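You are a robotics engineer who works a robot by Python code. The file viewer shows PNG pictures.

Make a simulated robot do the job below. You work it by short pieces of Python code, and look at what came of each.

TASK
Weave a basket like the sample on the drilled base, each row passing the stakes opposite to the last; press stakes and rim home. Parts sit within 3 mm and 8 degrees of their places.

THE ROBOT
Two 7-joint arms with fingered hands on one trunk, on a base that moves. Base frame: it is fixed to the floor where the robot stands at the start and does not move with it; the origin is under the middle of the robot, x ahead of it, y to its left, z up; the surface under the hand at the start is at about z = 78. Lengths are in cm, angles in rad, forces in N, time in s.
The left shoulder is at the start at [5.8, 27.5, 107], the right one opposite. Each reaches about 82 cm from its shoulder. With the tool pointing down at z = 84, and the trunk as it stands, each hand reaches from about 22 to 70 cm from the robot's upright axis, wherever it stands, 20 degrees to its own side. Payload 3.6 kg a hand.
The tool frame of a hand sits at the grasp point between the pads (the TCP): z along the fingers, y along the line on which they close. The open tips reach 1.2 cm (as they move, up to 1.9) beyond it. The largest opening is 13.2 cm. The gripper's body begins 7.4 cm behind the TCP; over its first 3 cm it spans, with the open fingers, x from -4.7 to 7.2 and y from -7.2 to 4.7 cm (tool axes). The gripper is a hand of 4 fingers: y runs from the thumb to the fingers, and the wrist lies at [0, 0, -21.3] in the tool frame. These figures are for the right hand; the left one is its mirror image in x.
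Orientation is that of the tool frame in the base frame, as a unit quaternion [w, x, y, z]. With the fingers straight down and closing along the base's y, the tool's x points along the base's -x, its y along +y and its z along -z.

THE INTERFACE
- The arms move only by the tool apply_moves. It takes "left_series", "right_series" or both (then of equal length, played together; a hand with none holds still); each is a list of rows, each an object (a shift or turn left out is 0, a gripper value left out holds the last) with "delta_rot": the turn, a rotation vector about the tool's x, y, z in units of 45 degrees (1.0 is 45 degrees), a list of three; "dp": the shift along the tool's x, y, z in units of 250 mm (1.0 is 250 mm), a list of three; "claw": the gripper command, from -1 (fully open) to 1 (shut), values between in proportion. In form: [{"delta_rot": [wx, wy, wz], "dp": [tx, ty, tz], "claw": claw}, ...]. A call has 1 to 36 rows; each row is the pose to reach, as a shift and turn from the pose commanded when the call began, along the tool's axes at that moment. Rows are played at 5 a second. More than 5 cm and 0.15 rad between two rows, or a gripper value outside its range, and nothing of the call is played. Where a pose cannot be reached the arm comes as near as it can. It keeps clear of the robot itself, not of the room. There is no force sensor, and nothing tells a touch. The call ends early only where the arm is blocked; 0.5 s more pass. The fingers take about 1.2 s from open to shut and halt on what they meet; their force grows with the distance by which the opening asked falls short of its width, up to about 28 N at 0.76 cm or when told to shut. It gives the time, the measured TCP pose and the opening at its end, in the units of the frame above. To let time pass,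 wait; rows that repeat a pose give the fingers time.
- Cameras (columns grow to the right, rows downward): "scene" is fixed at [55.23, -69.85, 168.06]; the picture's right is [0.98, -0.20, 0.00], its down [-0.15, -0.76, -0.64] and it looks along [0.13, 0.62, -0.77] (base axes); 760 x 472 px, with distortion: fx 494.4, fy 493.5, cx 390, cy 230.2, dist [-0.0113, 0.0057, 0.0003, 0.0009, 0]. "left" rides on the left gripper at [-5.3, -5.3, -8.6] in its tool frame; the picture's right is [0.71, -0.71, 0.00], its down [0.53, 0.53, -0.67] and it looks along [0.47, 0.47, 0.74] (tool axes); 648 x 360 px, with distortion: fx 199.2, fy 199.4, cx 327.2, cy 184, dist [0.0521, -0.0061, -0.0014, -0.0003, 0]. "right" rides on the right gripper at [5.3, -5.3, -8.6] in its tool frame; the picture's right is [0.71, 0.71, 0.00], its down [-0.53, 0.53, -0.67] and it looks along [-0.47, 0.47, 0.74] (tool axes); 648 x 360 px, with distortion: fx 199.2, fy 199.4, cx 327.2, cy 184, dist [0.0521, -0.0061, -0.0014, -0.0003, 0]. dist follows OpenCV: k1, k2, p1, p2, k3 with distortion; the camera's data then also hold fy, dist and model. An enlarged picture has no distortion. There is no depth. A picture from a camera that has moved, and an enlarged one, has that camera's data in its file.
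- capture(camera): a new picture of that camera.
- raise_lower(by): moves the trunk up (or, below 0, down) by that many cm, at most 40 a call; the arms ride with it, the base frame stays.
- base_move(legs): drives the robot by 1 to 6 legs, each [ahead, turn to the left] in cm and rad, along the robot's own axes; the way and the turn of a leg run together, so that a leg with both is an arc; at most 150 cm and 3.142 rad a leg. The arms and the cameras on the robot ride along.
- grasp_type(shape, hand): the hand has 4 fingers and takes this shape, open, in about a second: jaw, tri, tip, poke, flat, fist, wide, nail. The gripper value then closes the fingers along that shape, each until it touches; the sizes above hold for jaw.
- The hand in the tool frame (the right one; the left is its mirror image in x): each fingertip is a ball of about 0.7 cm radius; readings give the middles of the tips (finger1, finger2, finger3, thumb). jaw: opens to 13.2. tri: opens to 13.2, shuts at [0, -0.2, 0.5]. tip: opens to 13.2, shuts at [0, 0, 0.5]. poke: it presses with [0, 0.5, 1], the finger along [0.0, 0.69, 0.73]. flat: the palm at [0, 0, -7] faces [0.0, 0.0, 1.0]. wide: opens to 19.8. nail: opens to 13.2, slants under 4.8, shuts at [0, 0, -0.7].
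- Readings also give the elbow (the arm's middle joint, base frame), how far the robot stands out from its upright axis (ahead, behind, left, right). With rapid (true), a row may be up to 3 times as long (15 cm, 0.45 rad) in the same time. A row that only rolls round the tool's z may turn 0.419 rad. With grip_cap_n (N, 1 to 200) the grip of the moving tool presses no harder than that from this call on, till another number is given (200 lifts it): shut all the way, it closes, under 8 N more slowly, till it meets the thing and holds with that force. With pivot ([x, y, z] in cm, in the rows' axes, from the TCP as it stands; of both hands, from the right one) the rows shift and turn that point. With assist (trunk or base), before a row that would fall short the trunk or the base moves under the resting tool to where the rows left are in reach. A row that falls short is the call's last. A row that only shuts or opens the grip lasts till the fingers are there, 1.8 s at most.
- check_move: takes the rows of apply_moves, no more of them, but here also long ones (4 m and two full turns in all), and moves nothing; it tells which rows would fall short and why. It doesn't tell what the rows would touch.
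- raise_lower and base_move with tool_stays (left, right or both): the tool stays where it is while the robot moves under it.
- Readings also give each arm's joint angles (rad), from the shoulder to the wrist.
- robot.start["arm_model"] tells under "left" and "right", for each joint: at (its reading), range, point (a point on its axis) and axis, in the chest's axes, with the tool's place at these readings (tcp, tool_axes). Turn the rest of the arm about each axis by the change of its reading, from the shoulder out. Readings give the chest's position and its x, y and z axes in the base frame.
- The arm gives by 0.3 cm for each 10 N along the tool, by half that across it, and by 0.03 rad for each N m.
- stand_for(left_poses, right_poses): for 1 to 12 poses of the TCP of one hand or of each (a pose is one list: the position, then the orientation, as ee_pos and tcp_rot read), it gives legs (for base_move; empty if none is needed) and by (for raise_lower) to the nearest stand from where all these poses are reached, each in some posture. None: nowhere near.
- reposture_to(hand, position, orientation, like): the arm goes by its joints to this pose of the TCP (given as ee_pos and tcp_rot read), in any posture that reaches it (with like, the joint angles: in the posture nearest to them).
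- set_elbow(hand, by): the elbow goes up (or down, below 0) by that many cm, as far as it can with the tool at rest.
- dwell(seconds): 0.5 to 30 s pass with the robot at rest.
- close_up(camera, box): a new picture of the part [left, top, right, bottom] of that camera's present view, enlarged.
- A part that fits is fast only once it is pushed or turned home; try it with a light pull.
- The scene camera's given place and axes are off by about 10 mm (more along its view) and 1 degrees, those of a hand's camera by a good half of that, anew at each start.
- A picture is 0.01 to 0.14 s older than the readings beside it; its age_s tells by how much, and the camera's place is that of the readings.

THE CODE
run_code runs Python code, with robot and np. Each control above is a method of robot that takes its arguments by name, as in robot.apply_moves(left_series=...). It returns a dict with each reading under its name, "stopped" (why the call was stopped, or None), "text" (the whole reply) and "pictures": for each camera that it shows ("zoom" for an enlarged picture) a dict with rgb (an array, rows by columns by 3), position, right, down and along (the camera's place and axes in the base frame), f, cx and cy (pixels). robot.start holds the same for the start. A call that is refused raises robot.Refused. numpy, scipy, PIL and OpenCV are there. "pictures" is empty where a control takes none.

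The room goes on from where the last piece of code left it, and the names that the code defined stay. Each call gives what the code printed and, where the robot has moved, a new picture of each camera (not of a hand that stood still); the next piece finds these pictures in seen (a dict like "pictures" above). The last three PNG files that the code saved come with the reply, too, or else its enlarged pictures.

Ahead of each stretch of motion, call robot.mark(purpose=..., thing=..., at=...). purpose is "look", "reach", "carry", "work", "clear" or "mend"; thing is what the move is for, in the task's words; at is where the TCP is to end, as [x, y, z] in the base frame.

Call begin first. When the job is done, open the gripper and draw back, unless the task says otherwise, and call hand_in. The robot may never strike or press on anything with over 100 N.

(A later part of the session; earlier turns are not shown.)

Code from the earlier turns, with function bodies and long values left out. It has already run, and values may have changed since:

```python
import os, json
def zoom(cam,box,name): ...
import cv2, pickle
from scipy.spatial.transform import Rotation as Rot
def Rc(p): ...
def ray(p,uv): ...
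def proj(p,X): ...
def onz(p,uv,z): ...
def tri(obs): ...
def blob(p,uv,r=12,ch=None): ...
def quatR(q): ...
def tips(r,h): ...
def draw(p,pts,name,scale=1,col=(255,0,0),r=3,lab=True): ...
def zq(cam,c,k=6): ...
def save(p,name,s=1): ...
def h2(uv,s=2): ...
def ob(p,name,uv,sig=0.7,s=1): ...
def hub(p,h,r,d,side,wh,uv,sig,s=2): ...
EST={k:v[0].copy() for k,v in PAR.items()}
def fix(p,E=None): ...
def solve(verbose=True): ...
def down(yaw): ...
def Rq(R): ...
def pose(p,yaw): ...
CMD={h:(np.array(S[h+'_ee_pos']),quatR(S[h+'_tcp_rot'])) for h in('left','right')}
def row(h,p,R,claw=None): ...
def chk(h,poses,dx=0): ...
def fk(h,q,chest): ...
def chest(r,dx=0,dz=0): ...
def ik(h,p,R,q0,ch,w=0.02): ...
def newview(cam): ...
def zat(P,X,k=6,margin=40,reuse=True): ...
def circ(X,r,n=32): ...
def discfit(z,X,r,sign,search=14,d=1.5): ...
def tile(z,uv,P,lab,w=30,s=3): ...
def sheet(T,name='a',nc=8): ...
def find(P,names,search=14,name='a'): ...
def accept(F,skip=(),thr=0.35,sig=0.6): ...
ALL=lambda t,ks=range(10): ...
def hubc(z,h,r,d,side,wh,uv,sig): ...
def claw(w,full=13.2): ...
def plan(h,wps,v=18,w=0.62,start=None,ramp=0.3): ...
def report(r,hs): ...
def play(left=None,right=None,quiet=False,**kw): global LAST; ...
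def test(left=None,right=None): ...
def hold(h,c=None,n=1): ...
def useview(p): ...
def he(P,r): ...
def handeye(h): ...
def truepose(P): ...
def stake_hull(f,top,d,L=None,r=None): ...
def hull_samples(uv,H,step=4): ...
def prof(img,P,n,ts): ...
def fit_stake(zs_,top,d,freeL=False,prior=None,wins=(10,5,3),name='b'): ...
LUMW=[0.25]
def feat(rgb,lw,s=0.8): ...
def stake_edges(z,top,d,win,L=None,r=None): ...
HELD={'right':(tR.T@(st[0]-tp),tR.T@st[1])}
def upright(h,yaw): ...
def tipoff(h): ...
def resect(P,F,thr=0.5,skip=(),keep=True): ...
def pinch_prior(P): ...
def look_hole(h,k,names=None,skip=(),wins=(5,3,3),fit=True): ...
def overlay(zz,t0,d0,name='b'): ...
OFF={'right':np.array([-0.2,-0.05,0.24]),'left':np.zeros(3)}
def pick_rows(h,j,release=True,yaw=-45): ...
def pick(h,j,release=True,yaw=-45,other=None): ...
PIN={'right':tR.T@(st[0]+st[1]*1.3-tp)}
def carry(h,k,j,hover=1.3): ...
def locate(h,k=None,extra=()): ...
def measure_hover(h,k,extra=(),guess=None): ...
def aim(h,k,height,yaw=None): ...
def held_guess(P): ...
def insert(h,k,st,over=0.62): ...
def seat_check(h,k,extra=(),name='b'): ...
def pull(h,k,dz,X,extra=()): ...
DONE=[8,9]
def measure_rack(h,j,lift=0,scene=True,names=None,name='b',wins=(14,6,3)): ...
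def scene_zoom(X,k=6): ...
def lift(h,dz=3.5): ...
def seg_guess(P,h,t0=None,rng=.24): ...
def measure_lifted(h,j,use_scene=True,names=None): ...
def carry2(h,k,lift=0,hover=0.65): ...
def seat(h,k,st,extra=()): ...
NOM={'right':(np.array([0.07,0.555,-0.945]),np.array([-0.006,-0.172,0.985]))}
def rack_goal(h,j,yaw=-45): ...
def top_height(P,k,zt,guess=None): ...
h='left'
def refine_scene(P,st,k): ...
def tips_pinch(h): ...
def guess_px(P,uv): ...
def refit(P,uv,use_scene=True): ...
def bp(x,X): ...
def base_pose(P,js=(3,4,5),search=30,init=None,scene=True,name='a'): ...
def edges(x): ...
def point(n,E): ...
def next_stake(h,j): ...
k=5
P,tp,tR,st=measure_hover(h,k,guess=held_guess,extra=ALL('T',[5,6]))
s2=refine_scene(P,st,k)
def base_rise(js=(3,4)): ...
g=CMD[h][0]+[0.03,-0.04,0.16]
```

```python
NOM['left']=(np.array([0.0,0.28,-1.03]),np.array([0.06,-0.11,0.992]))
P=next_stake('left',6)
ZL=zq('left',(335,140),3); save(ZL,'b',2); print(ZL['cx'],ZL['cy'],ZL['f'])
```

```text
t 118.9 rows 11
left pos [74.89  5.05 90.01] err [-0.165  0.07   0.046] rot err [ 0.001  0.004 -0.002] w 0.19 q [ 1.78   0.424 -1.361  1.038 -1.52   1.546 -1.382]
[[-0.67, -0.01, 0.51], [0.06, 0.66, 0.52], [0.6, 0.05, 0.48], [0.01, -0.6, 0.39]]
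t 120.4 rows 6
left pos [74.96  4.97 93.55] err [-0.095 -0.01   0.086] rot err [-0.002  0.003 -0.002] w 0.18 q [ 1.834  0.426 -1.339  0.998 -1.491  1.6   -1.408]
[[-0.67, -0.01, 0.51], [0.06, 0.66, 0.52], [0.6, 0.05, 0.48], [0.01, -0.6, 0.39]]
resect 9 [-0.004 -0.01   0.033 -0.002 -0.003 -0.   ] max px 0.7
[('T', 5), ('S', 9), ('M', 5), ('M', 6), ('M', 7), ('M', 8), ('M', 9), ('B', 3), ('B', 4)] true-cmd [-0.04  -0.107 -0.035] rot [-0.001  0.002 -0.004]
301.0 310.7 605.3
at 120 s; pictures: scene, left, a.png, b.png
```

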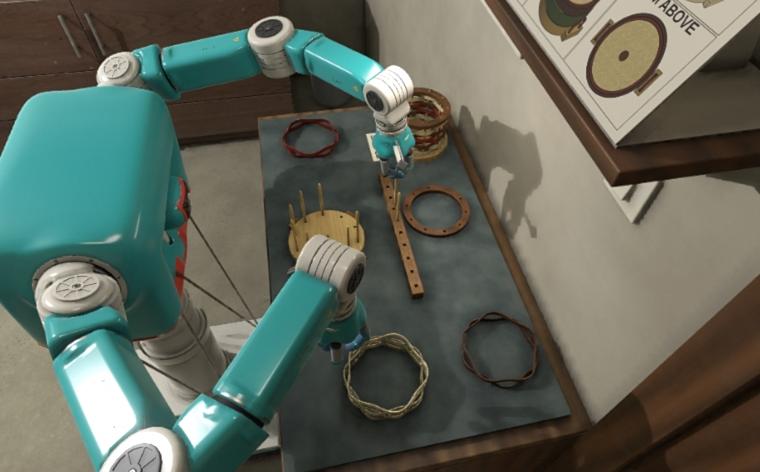

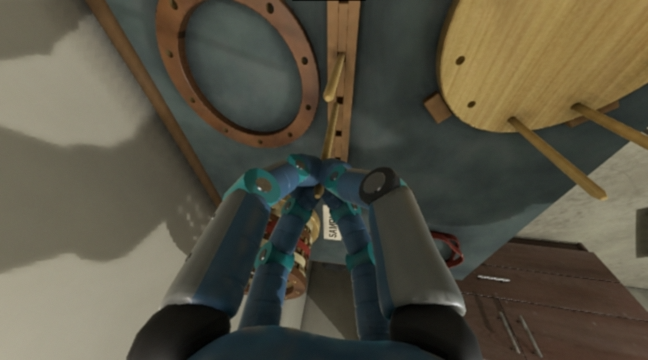

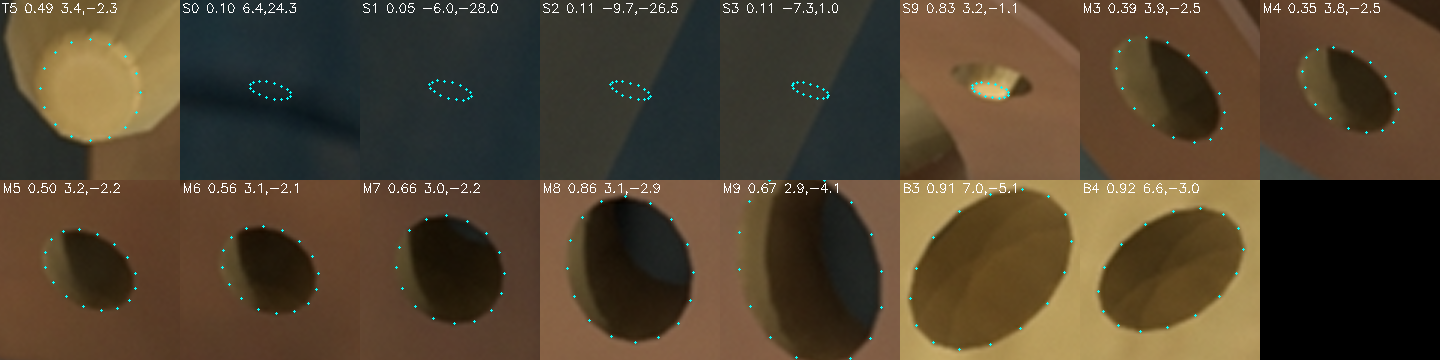

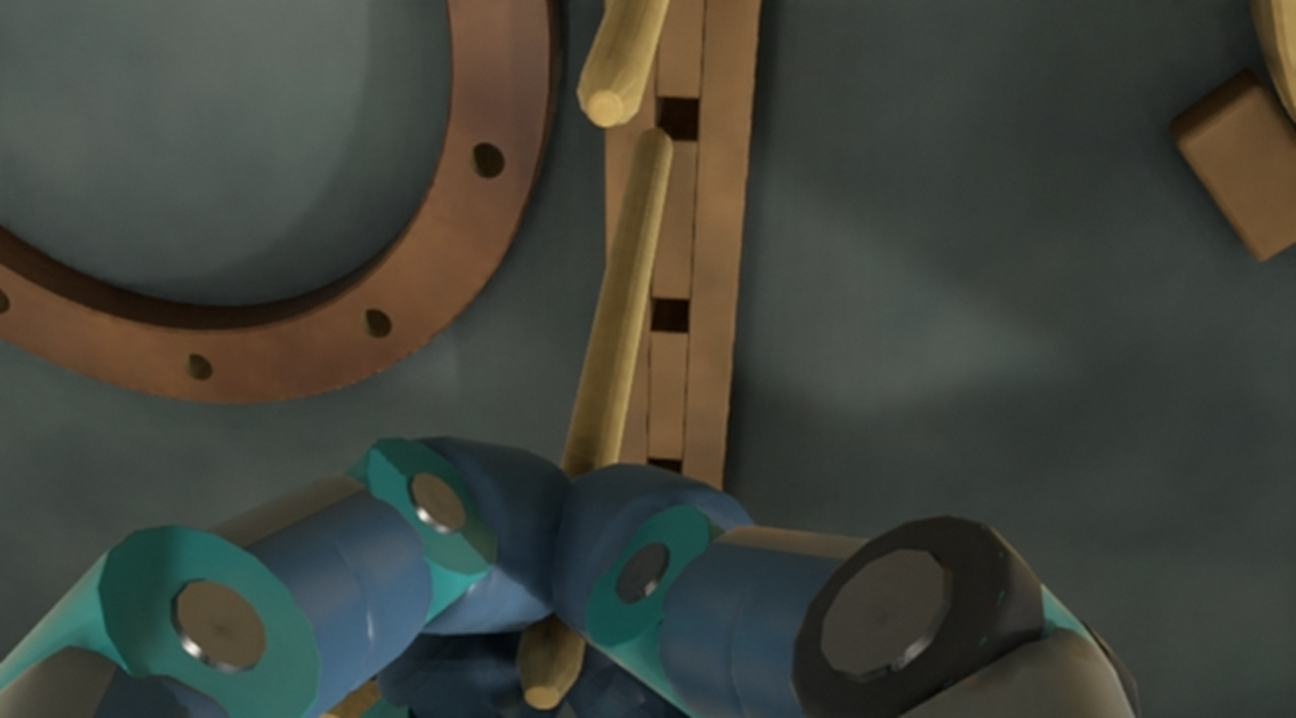

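```python
def z2raw(z,P,uv,s=2):
    o,d=ray(z,h2(uv,s)); return proj(P,o+10*d)[0]
st=refit(P,z2raw(ZL,P,(655,147))); os.replace('b.png','c.png')
k=4; OFF[h]=np.array([-0.1,-0.08,0.05]); carry2(h,k,hover=0.6)
P,tp,tR,st=measure_hover(h,k,guess=held_guess,extra=[('B',4)]+ALL('S',[0,1,9,8])+ALL('M',[4,5,6,7])); s2=refine_scene(P,st,k)
```

```text
stake top [75.088  5.056 94.615] bot [75.153  4.687 82.981] L 11.640 r 0.305 n [152, 63] med px 0.39
stake top [75.113  5.205 94.49 ] bot [75.162  4.741 82.859] L 11.640 r 0.308 n [152, 61, 130] med px 0.50
held (array([ 0.104,  0.417, -1.029]), array([ 0.028, -0.133,  0.991])) pinch [0.141 0.244 0.259] from tips [0.045 0.09  0.35 ]
t 121.9 rows 6
left pos [62.36  4.95 92.22] err [-0.168  0.042  0.015] rot err [-0.003  0.001  0.004] w 0.18 q [ 1.81   0.611 -1.333  1.669 -1.466  1.587 -1.009]
[[-0.67, -0.01, 0.51], [0.06, 0.66, 0.52], [0.6, 0.05, 0.48], [0.01, -0.6, 0.39]]
resect 2 [-0.057 -0.036 -0.015  0.    -0.001  0.001] max px 0.1
[('B', 3), ('S', 1)] true-cmd [-0.13  -0.044  0.067] rot [-0.002  0.003  0.002]
stake top [62.525  5.138 93.339] bot [62.517  5.115 81.699] L 11.640 r 0.308 n [165, 63] med px 0.27
held (array([ 0.098,  0.411, -1.025]), array([ 0.027, -0.132,  0.991])) tip-hole [-0.037  0.007  0.612] dir [-0.001 -0.002 -1.   ]
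stake top [62.54   5.199 93.287] bot [62.525  5.138 81.647] L 11.640 r 0.310 n [165, 63, 124] med px 0.45
with scene: tip-hole [-0.029  0.03   0.56 ] dir [-0.001 -0.005 -1.   ]
at 122 s; pictures: scene, left, c.png, a.png, b.png
```

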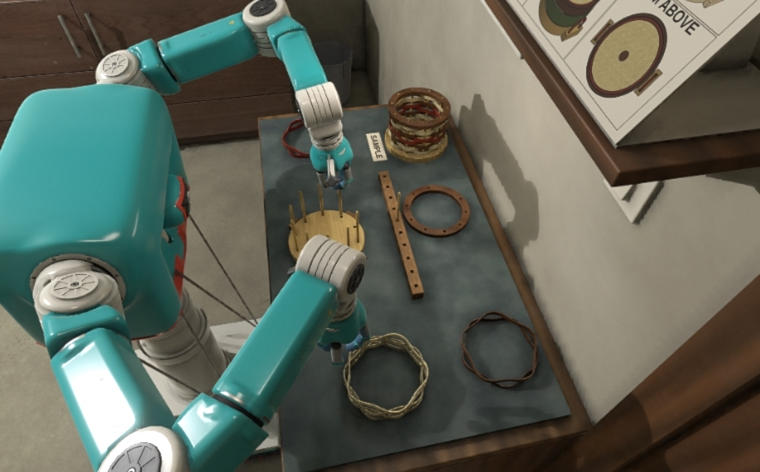

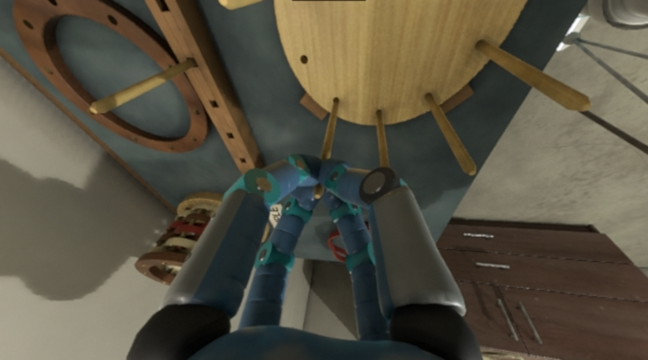

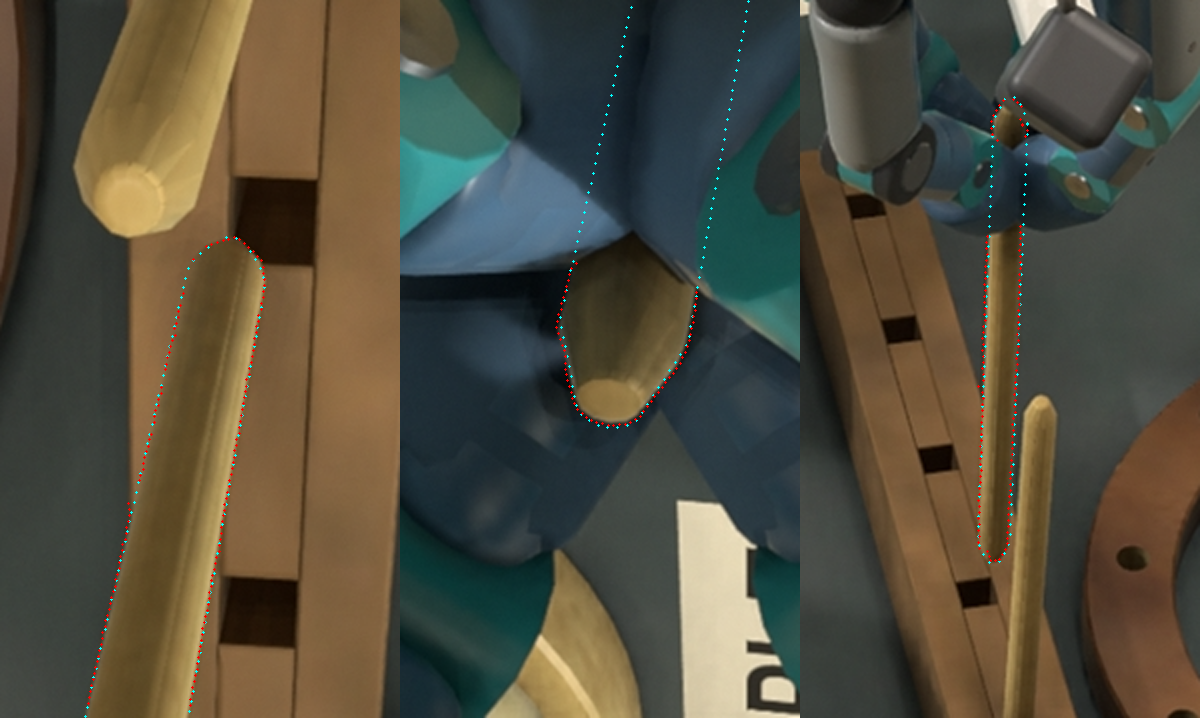

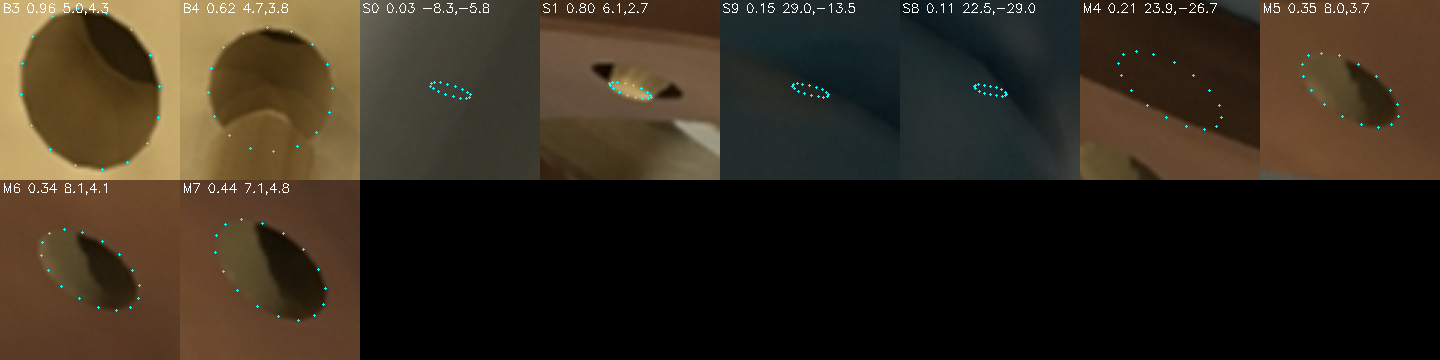

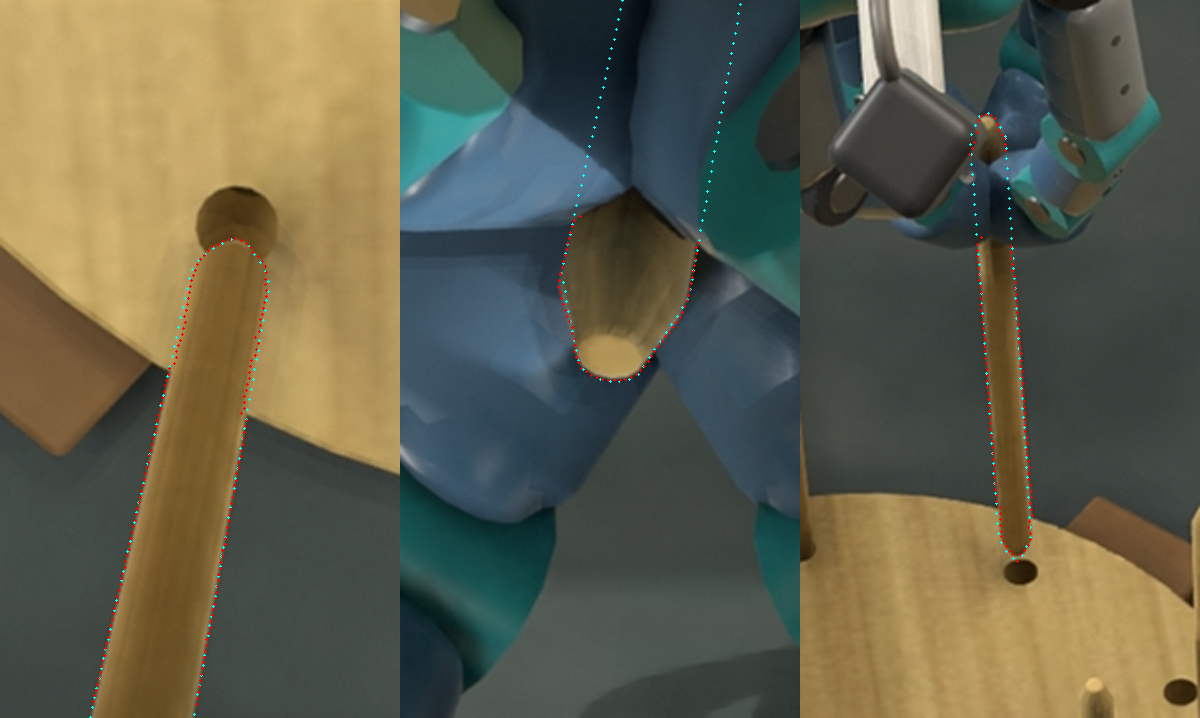

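```python
def patch_shift(z0,z1,X,w=16):
    u,v=np.round(proj(fix(z0),X)[0]).astype(int); g0=z0['rgb'].astype(np.float32).mean(2); g1=z1['rgb'].astype(np.float32).mean(2)
    up=lambda a:cv2.resize(a,None,fx=8,fy=8,interpolation=cv2.INTER_CUBIC)
    m=cv2.matchTemplate(up(g1[v-w-8:v+w+8,u-w-8:u+w+8]),up(g0[v-w:v+w,u-w:u+w]),cv2.TM_CCOEFF_NORMED); j,i=np.unravel_index(m.argmax(),m.shape)
    return np.array([i/8-8,j/8-8]),float(m.max())
def seat2(h,k,st,extra=(),over=0.68):
    C=point(('B',k),EST)+[-2,-1,1]; z0=scene_zoom(C)
    insert(h,k,st,over); dz,X=seat_check(h,k,extra,name='c')
    if not(abs(X[2]-EST['B'][2]-10.15)<0.25 and 0.3<dz<0.8): print('NOT AS EXPECTED'); return False
    lat=(point(('B',k),EST)-X)[:2]*0.5; g=CMD[h][0]+np.r_[np.clip(lat,-.1,.1),dz+0.42]
    robot.mark(purpose='work',thing='stake',at=g.tolist()); play(**{h:plan(h,[dict(p=g)],v=2.5)})
    z1=scene_zoom(C)
    for j in((k-1)%10,(k+1)%10):
        s,q=patch_shift(z0,z1,point(('B',j),EST)); print('base at',j,'rise ~%.2f'%(-s[1]/16.5),s,'q %.2f'%q)
    save(z1,'b',2)
HELD[h]=(tR.T@(st[0]-tp),tR.T@st[1]); PIN[h]=HELD[h][0]+1.3*HELD[h][1]
seat2(h,k,st,extra=ALL('S',[1,2])+ALL('U',[6]))
```

```text
t 123.7 rows 8
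left pos [62.31  4.96 90.24] err [-0.255  0.06   0.726] rot err [-0.004 -0.002  0.003] w 0.19 q [ 1.777  0.602 -1.354  1.682 -1.506  1.553 -0.995]
[[-0.65, 0.02, 0.5], [-0.07, 0.59, 0.51], [0.6, 0.05, 0.48], [0.01, -0.6, 0.39]]
resect 3 [ 0.173 -0.02  -0.053 -0.001 -0.001  0.001] max px 0.4
[('B', 3), ('S', 1), ('S', 2)] true-cmd [-0.193 -0.118  0.611] rot [-0.005 -0.001  0.002]
force along z ~ 18.1 N
rigid-hold top above base 10.06
stake top [62.484  5.047 91.258] bot [62.564  5.119 79.619] L 11.640 r 0.313 n [65] med px 0.49
lateral [-0.07  -0.061] above base 10.111
t 124.9 rows 4
left pos [62.42  4.99 90.61] err [-0.18   0.059  0.132] rot err [-0.001  0.005  0.002] w 0.22 q [ 1.78   0.606 -1.351  1.681 -1.496  1.562 -1.   ]
base at 3 rise ~0.13 [-0.75  -2.125] q 0.99
base at 5 rise ~0.12 [-0.5 -2. ] q 0.99
at 125 s; pictures: scene, left, a.png, c.png, b.png
```

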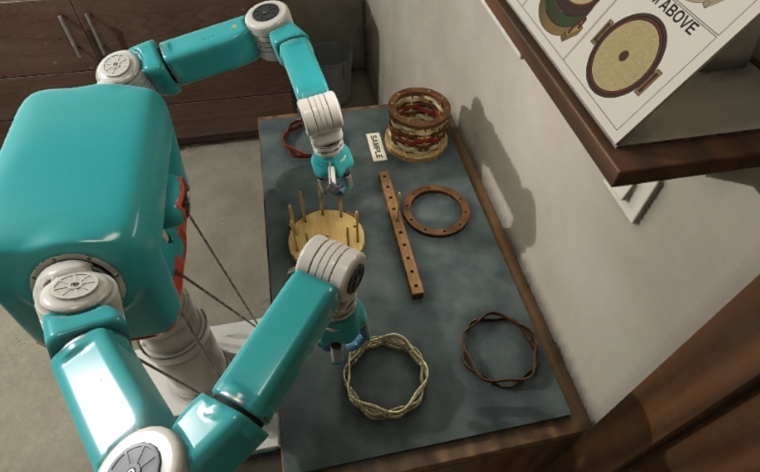

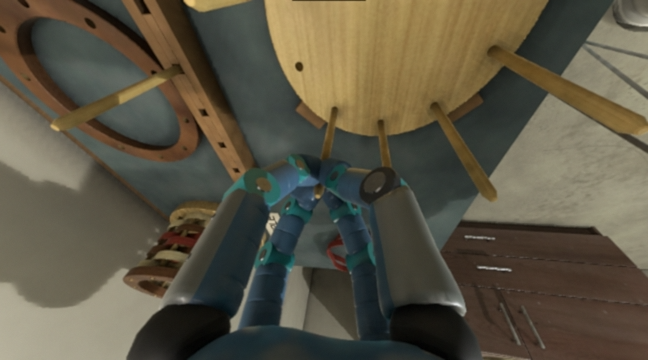

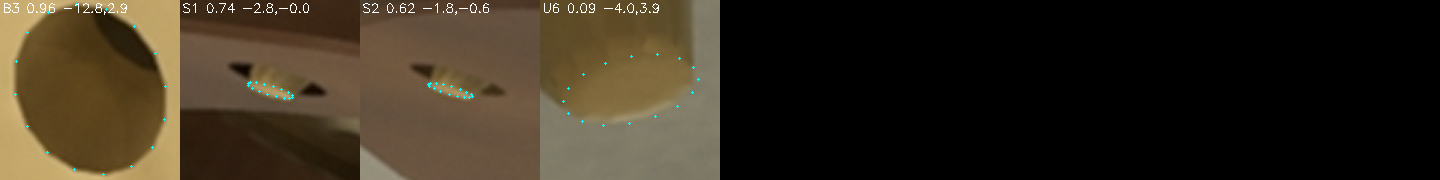

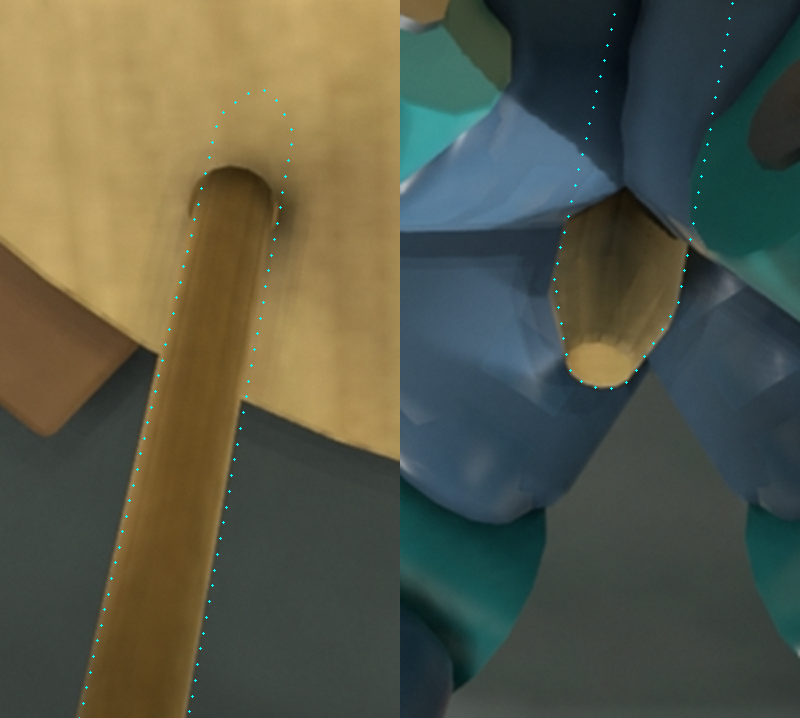

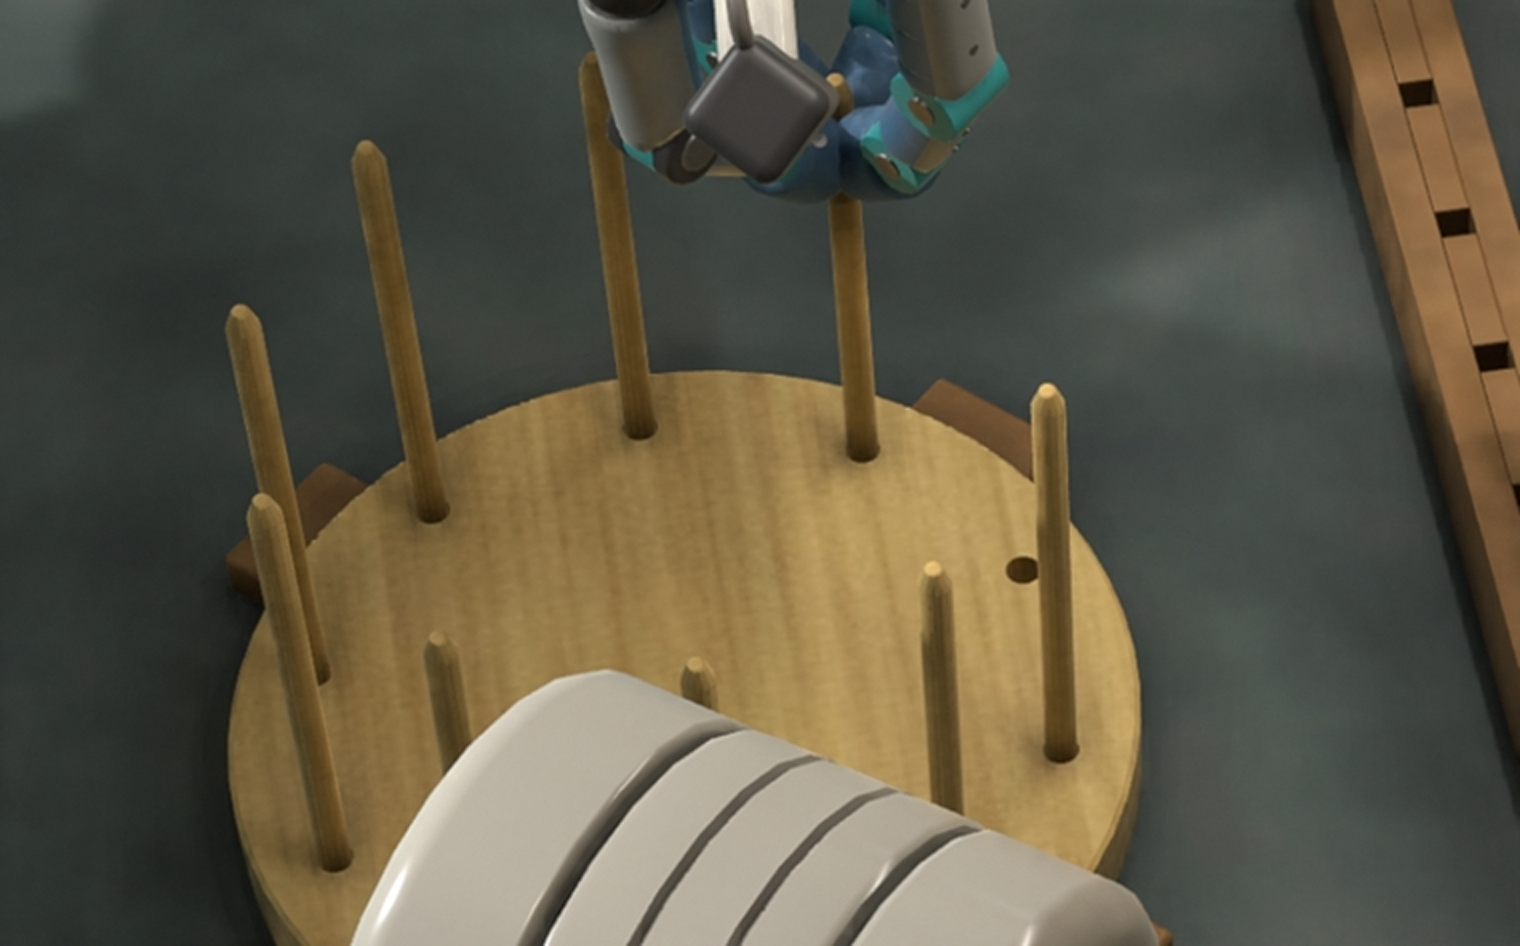

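```python
DONE.append(4)
P=next_stake('left',5)
ZL=zq('left',(335,140),3); save(ZL,'b',2)
```

```text
t 129.5 rows 10
left pos [74.8   1.38 90.01] err [-0.184  0.125  0.074] rot err [0.004 0.002 0.   ] w 0.18 q [ 1.803  0.298 -1.37   0.901 -1.518  1.543 -1.393]
[[-0.56, -0.04, 0.49], [0.03, 0.89, 0.58], [0.55, 0.06, 0.36], [0.02, -0.22, 0.28]]
t 131.2 rows 6
left pos [74.81  1.24 93.49] err [-0.174 -0.015  0.054] rot err [0.004 0.    0.   ] w 0.18 q [ 1.859  0.298 -1.347  0.855 -1.491  1.597 -1.421]
[[-0.47, 0.01, 0.36], [0.03, 0.89, 0.58], [0.49, 0.01, 0.44], [0.02, -0.22, 0.28]]
resect 8 [ 0.001 -0.018 -0.012 -0.004 -0.001  0.002] max px 19.0
[('S', 0), ('S', 9), ('M', 4), ('M', 5), ('M', 7), ('M', 8), ('M', 9), ('B', 3)] true-cmd [-0.082 -0.127  0.024] rot [ 0.005  0.002 -0.002]
at 131 s; pictures: scene, left, a.png, b.png
```

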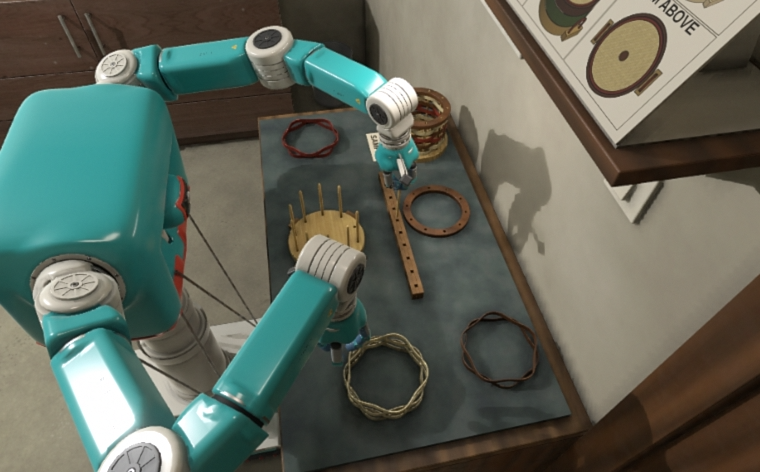

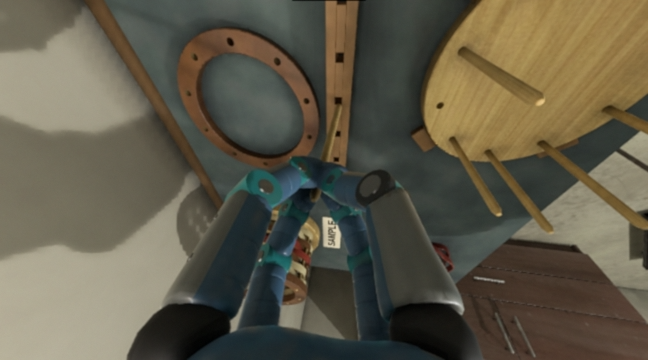

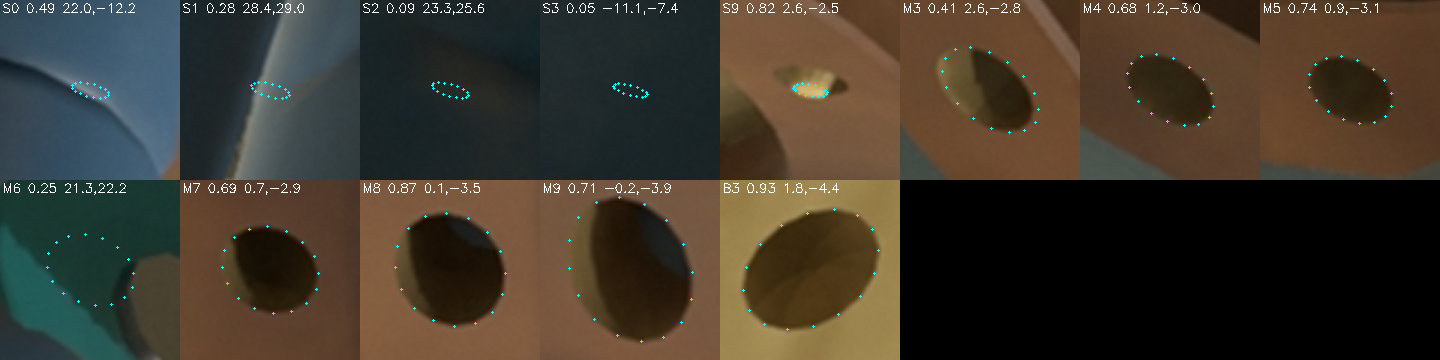

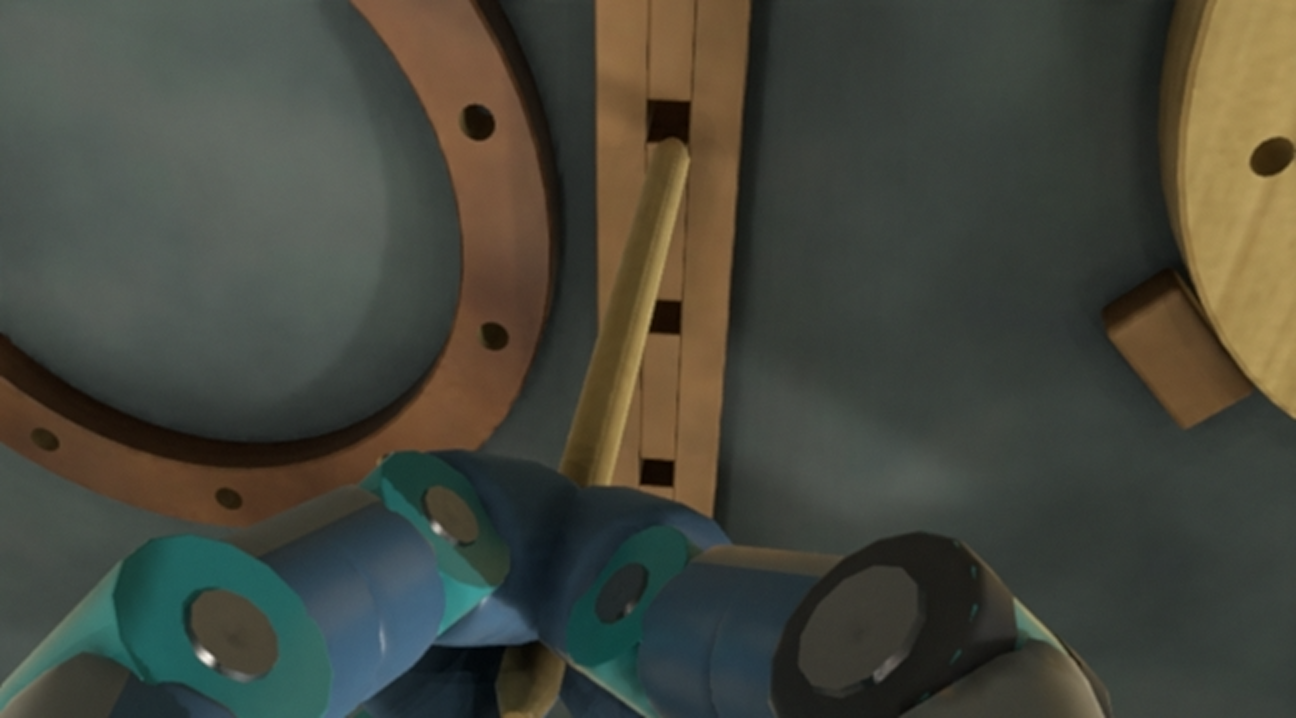

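```python
st=refit(P,z2raw(ZL,P,(672,156))); os.replace('b.png','c.png')
k=3; OFF[h]=np.array([-0.11,-0.07,0.06]); carry2(h,k,hover=0.75)
def locate(h,k=None,extra=()):
    P=newview(h); names=[('B',j) for j in range(10) if j!=k and j not in DONE]+list(extra)
    F=find(P,names,search=22); F=[f for f in F if f[3]>{'B':0.55,'M':0.42,'S':0.7}.get(f[1][0],0.5) and np.abs(f[4]).max()<19]
    tp,tR=resect(P,F,thr=0.4,keep=False); print([f[1] for f in F],'true-cmd',tp-CMD[h][0],'rot',Rot.from_matrix(tR@CMD[h][1].T).as_rotvec())
    return P,tp,tR
P,tp,tR,st=measure_hover(h,k,guess=held_guess,extra=[('B',3)]+ALL('S',[0,1,2,9])+ALL('M',[4,5,6,7,8])+ALL('U',[5,6,2])); s2=refine_scene(P,st,k)
```

```text
stake top [75.19   1.586 94.707] bot [74.743  1.116 83.085] L 11.640 r 0.303 n [160, 59] med px 0.46
stake top [75.22   1.747 94.576] bot [74.752  1.174 82.959] L 11.640 r 0.306 n [160, 58, 113] med px 0.50
held (array([ 0.154,  0.782, -1.044]), array([ 0.048, -0.174,  0.984])) pinch [0.217 0.556 0.234] from tips [0.09  0.395 0.35 ]
t 132.9 rows 6
left pos [64.97  1.08 92.41] err [-0.163  0.015  0.149] rot err [-0.     0.    -0.003] w 0.1 q [ 1.866  0.428 -1.37   1.398 -1.473  1.639 -0.702]
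[[-0.47, 0.01, 0.36], [0.03, 0.89, 0.58], [0.54, -0.02, 0.48], [0.02, -0.22, 0.28]]
resect 8 [-0.001 -0.064  0.11   0.001 -0.002 -0.001] max px 3.2
[('S', 0), ('S', 1), ('S', 2), ('S', 9), ('M', 5), ('M', 7), ('M', 8), ('U', 6)] true-cmd [-0.032  0.022 -0.06 ] rot [ 0.001 -0.001 -0.006]
stake top [65.196  1.684 93.351] bot [65.235  1.76  81.711] L 11.640 r 0.292 n [163, 59] med px 0.52
held (array([ 0.136,  0.767, -1.039]), array([ 0.049, -0.168,  0.985])) tip-hole [0.13  0.145 0.624] dir [ 0.003  0.007 -1.   ]
stake top [65.192  1.739 93.307] bot [65.231  1.784 81.667] L 11.640 r 0.293 n [163, 58, 119] med px 0.71
with scene: tip-hole [0.126 0.17  0.58 ] dir [ 0.003  0.004 -1.   ]
at 133 s; pictures: scene, left, c.png, a.png, b.png
```

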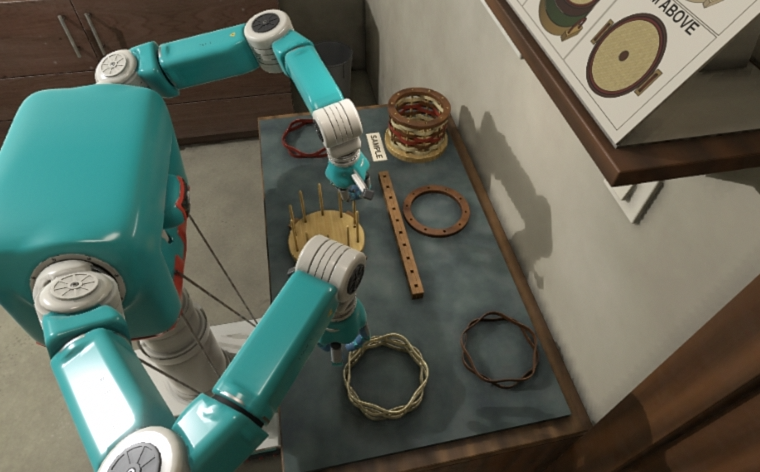

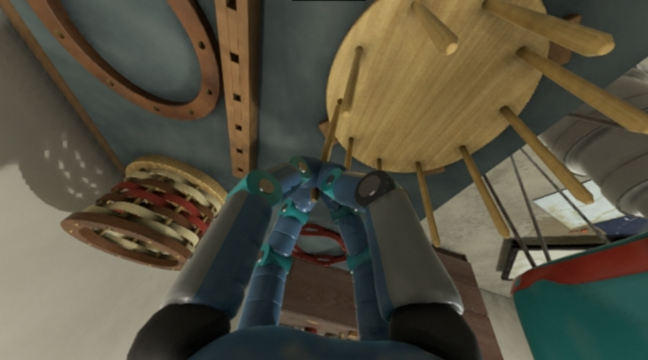

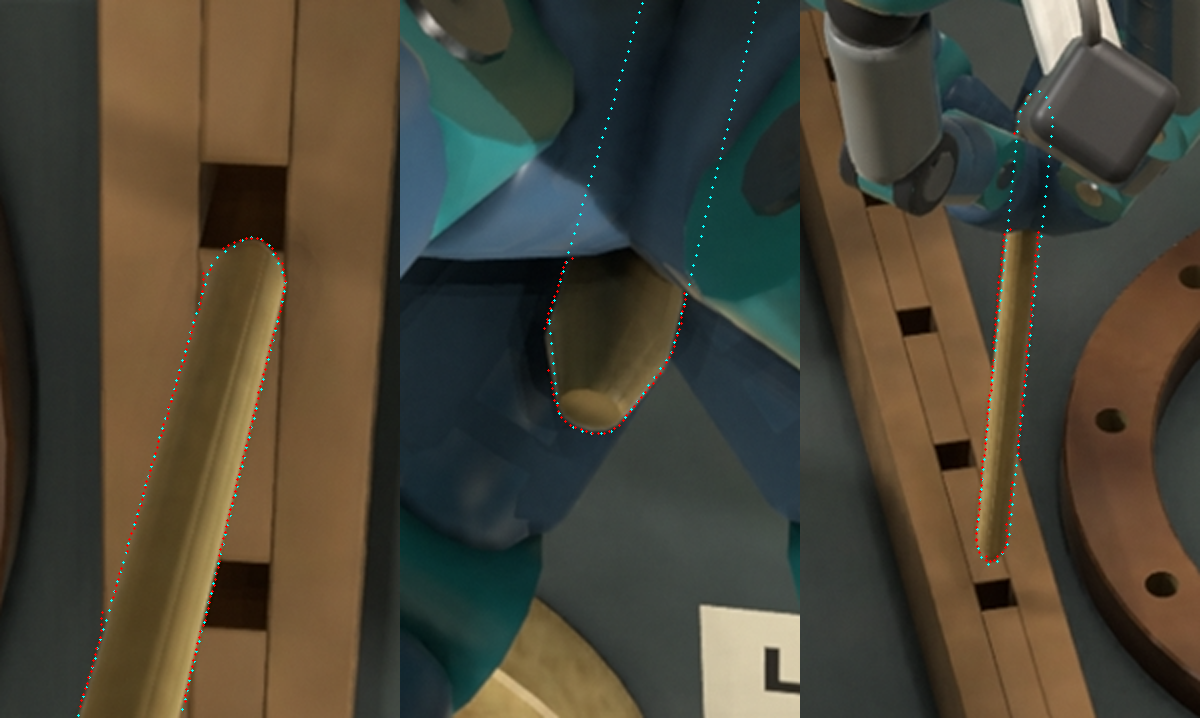

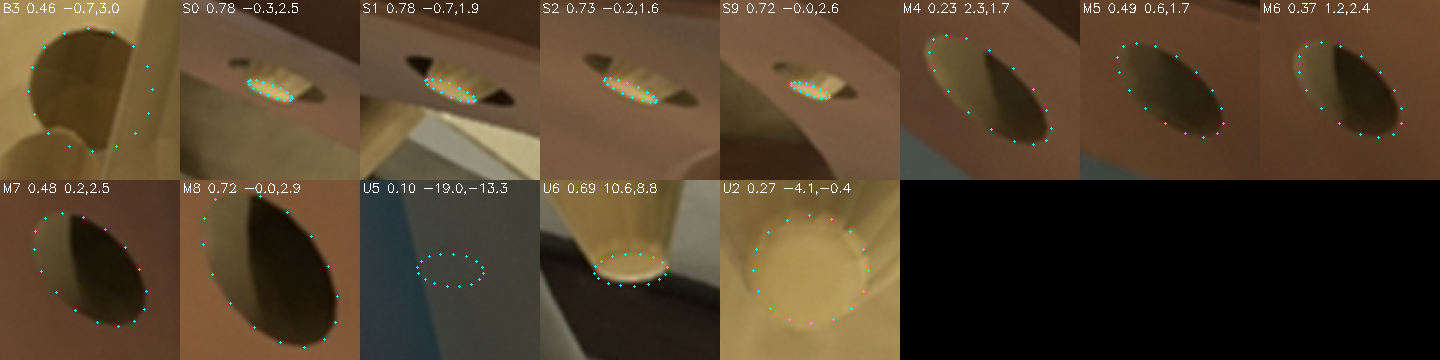

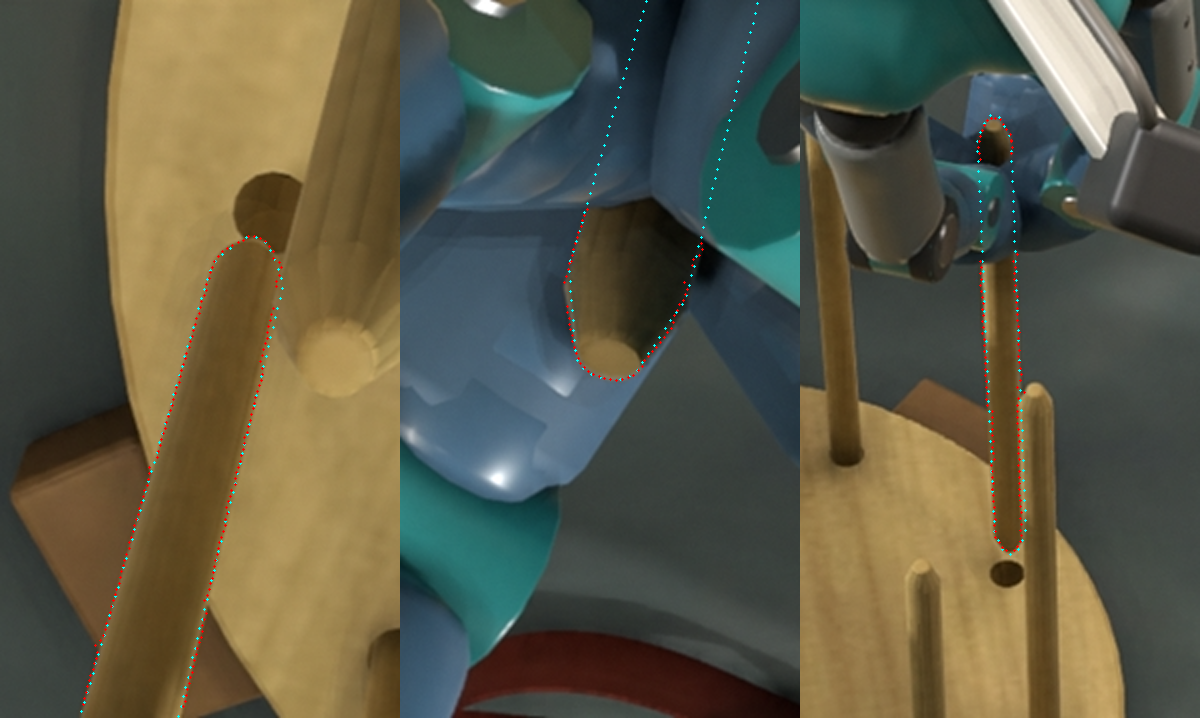

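```python
F=find(P,[('B',3)]+ALL('S',[0,1,2,9])+ALL('M',[5,7,8]),search=8); tp,tR=resect(P,F,thr=0.42,keep=False); OFF[h]=tp-CMD[h][0]
t0,d0=held_guess(P); X=tp+tR@PIN[h]; LUMW[0]=1.0
st=fit_stake([zat(P,t0+d0*10,reuse=False),zat(P,t0,reuse=False)],t0,d0,prior=lambda t,d:np.r_[np.cross(X-t,d)/0.04,((tR.T@(t-tp))[2]+1.1)/0.03],wins=(5,3,3))
e=st[0]+st[1]*11.6-point(('B',k),EST); print(e,OFF[h])
HELD[h]=(tR.T@(st[0]-tp),tR.T@st[1]); PIN[h]=HELD[h][0]+1.3*HELD[h][1]
if np.hypot(*e[:2])<0.25: seat2(h,k,st,extra=ALL('S',[0,1,2,9])+ALL('M',[5,7,8]))
```

```text
resect 8 [ 0.016 -0.028  0.01   0.001 -0.001 -0.   ] max px 0.6
stake top [65.172  1.564 93.473] bot [65.188  1.666 81.833] L 11.640 r 0.290 n [164, 60] med px 0.52
[0.083 0.051 0.746] [-0.064 -0.042  0.024]
t 135.0 rows 8
left pos [64.91  0.8  90.2 ] err [-0.14  -0.213  0.765] rot err [-0.003 -0.003 -0.004] w 0.14 q [ 1.831  0.415 -1.393  1.415 -1.506  1.604 -0.679]
[[-0.47, 0.01, 0.36], [0.03, 0.89, 0.58], [0.43, 0.07, 0.35], [0.02, -0.22, 0.28]]
resect 3 [ 0.006  0.031 -0.031 -0.001 -0.003  0.   ] max px 0.4
[('M', 5), ('M', 7), ('M', 8)] true-cmd [-0.106 -0.164  0.555] rot [-0.001 -0.005 -0.004]
force along z ~ 17.7 N
rigid-hold top above base 10.05
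stake top [65.035  1.369 91.251] bot [65.121  1.652 79.615] L 11.640 r 0.289 n [65] med px 0.76
lateral [-0.07  -0.245] above base 10.104
t 136.3 rows 4
left pos [64.88  1.   90.43] err [-0.205 -0.113  0.044] rot err [-0.002  0.003 -0.003] w 0.13 q [ 1.834  0.422 -1.388  1.417 -1.497  1.611 -0.684]
base at 2 rise ~0.20 [-0.875 -3.25 ] q 0.99
base at 4 rise ~0.17 [-1.625 -2.75 ] q 0.99
at 136 s; pictures: scene, left, a.png, c.png, b.png
```

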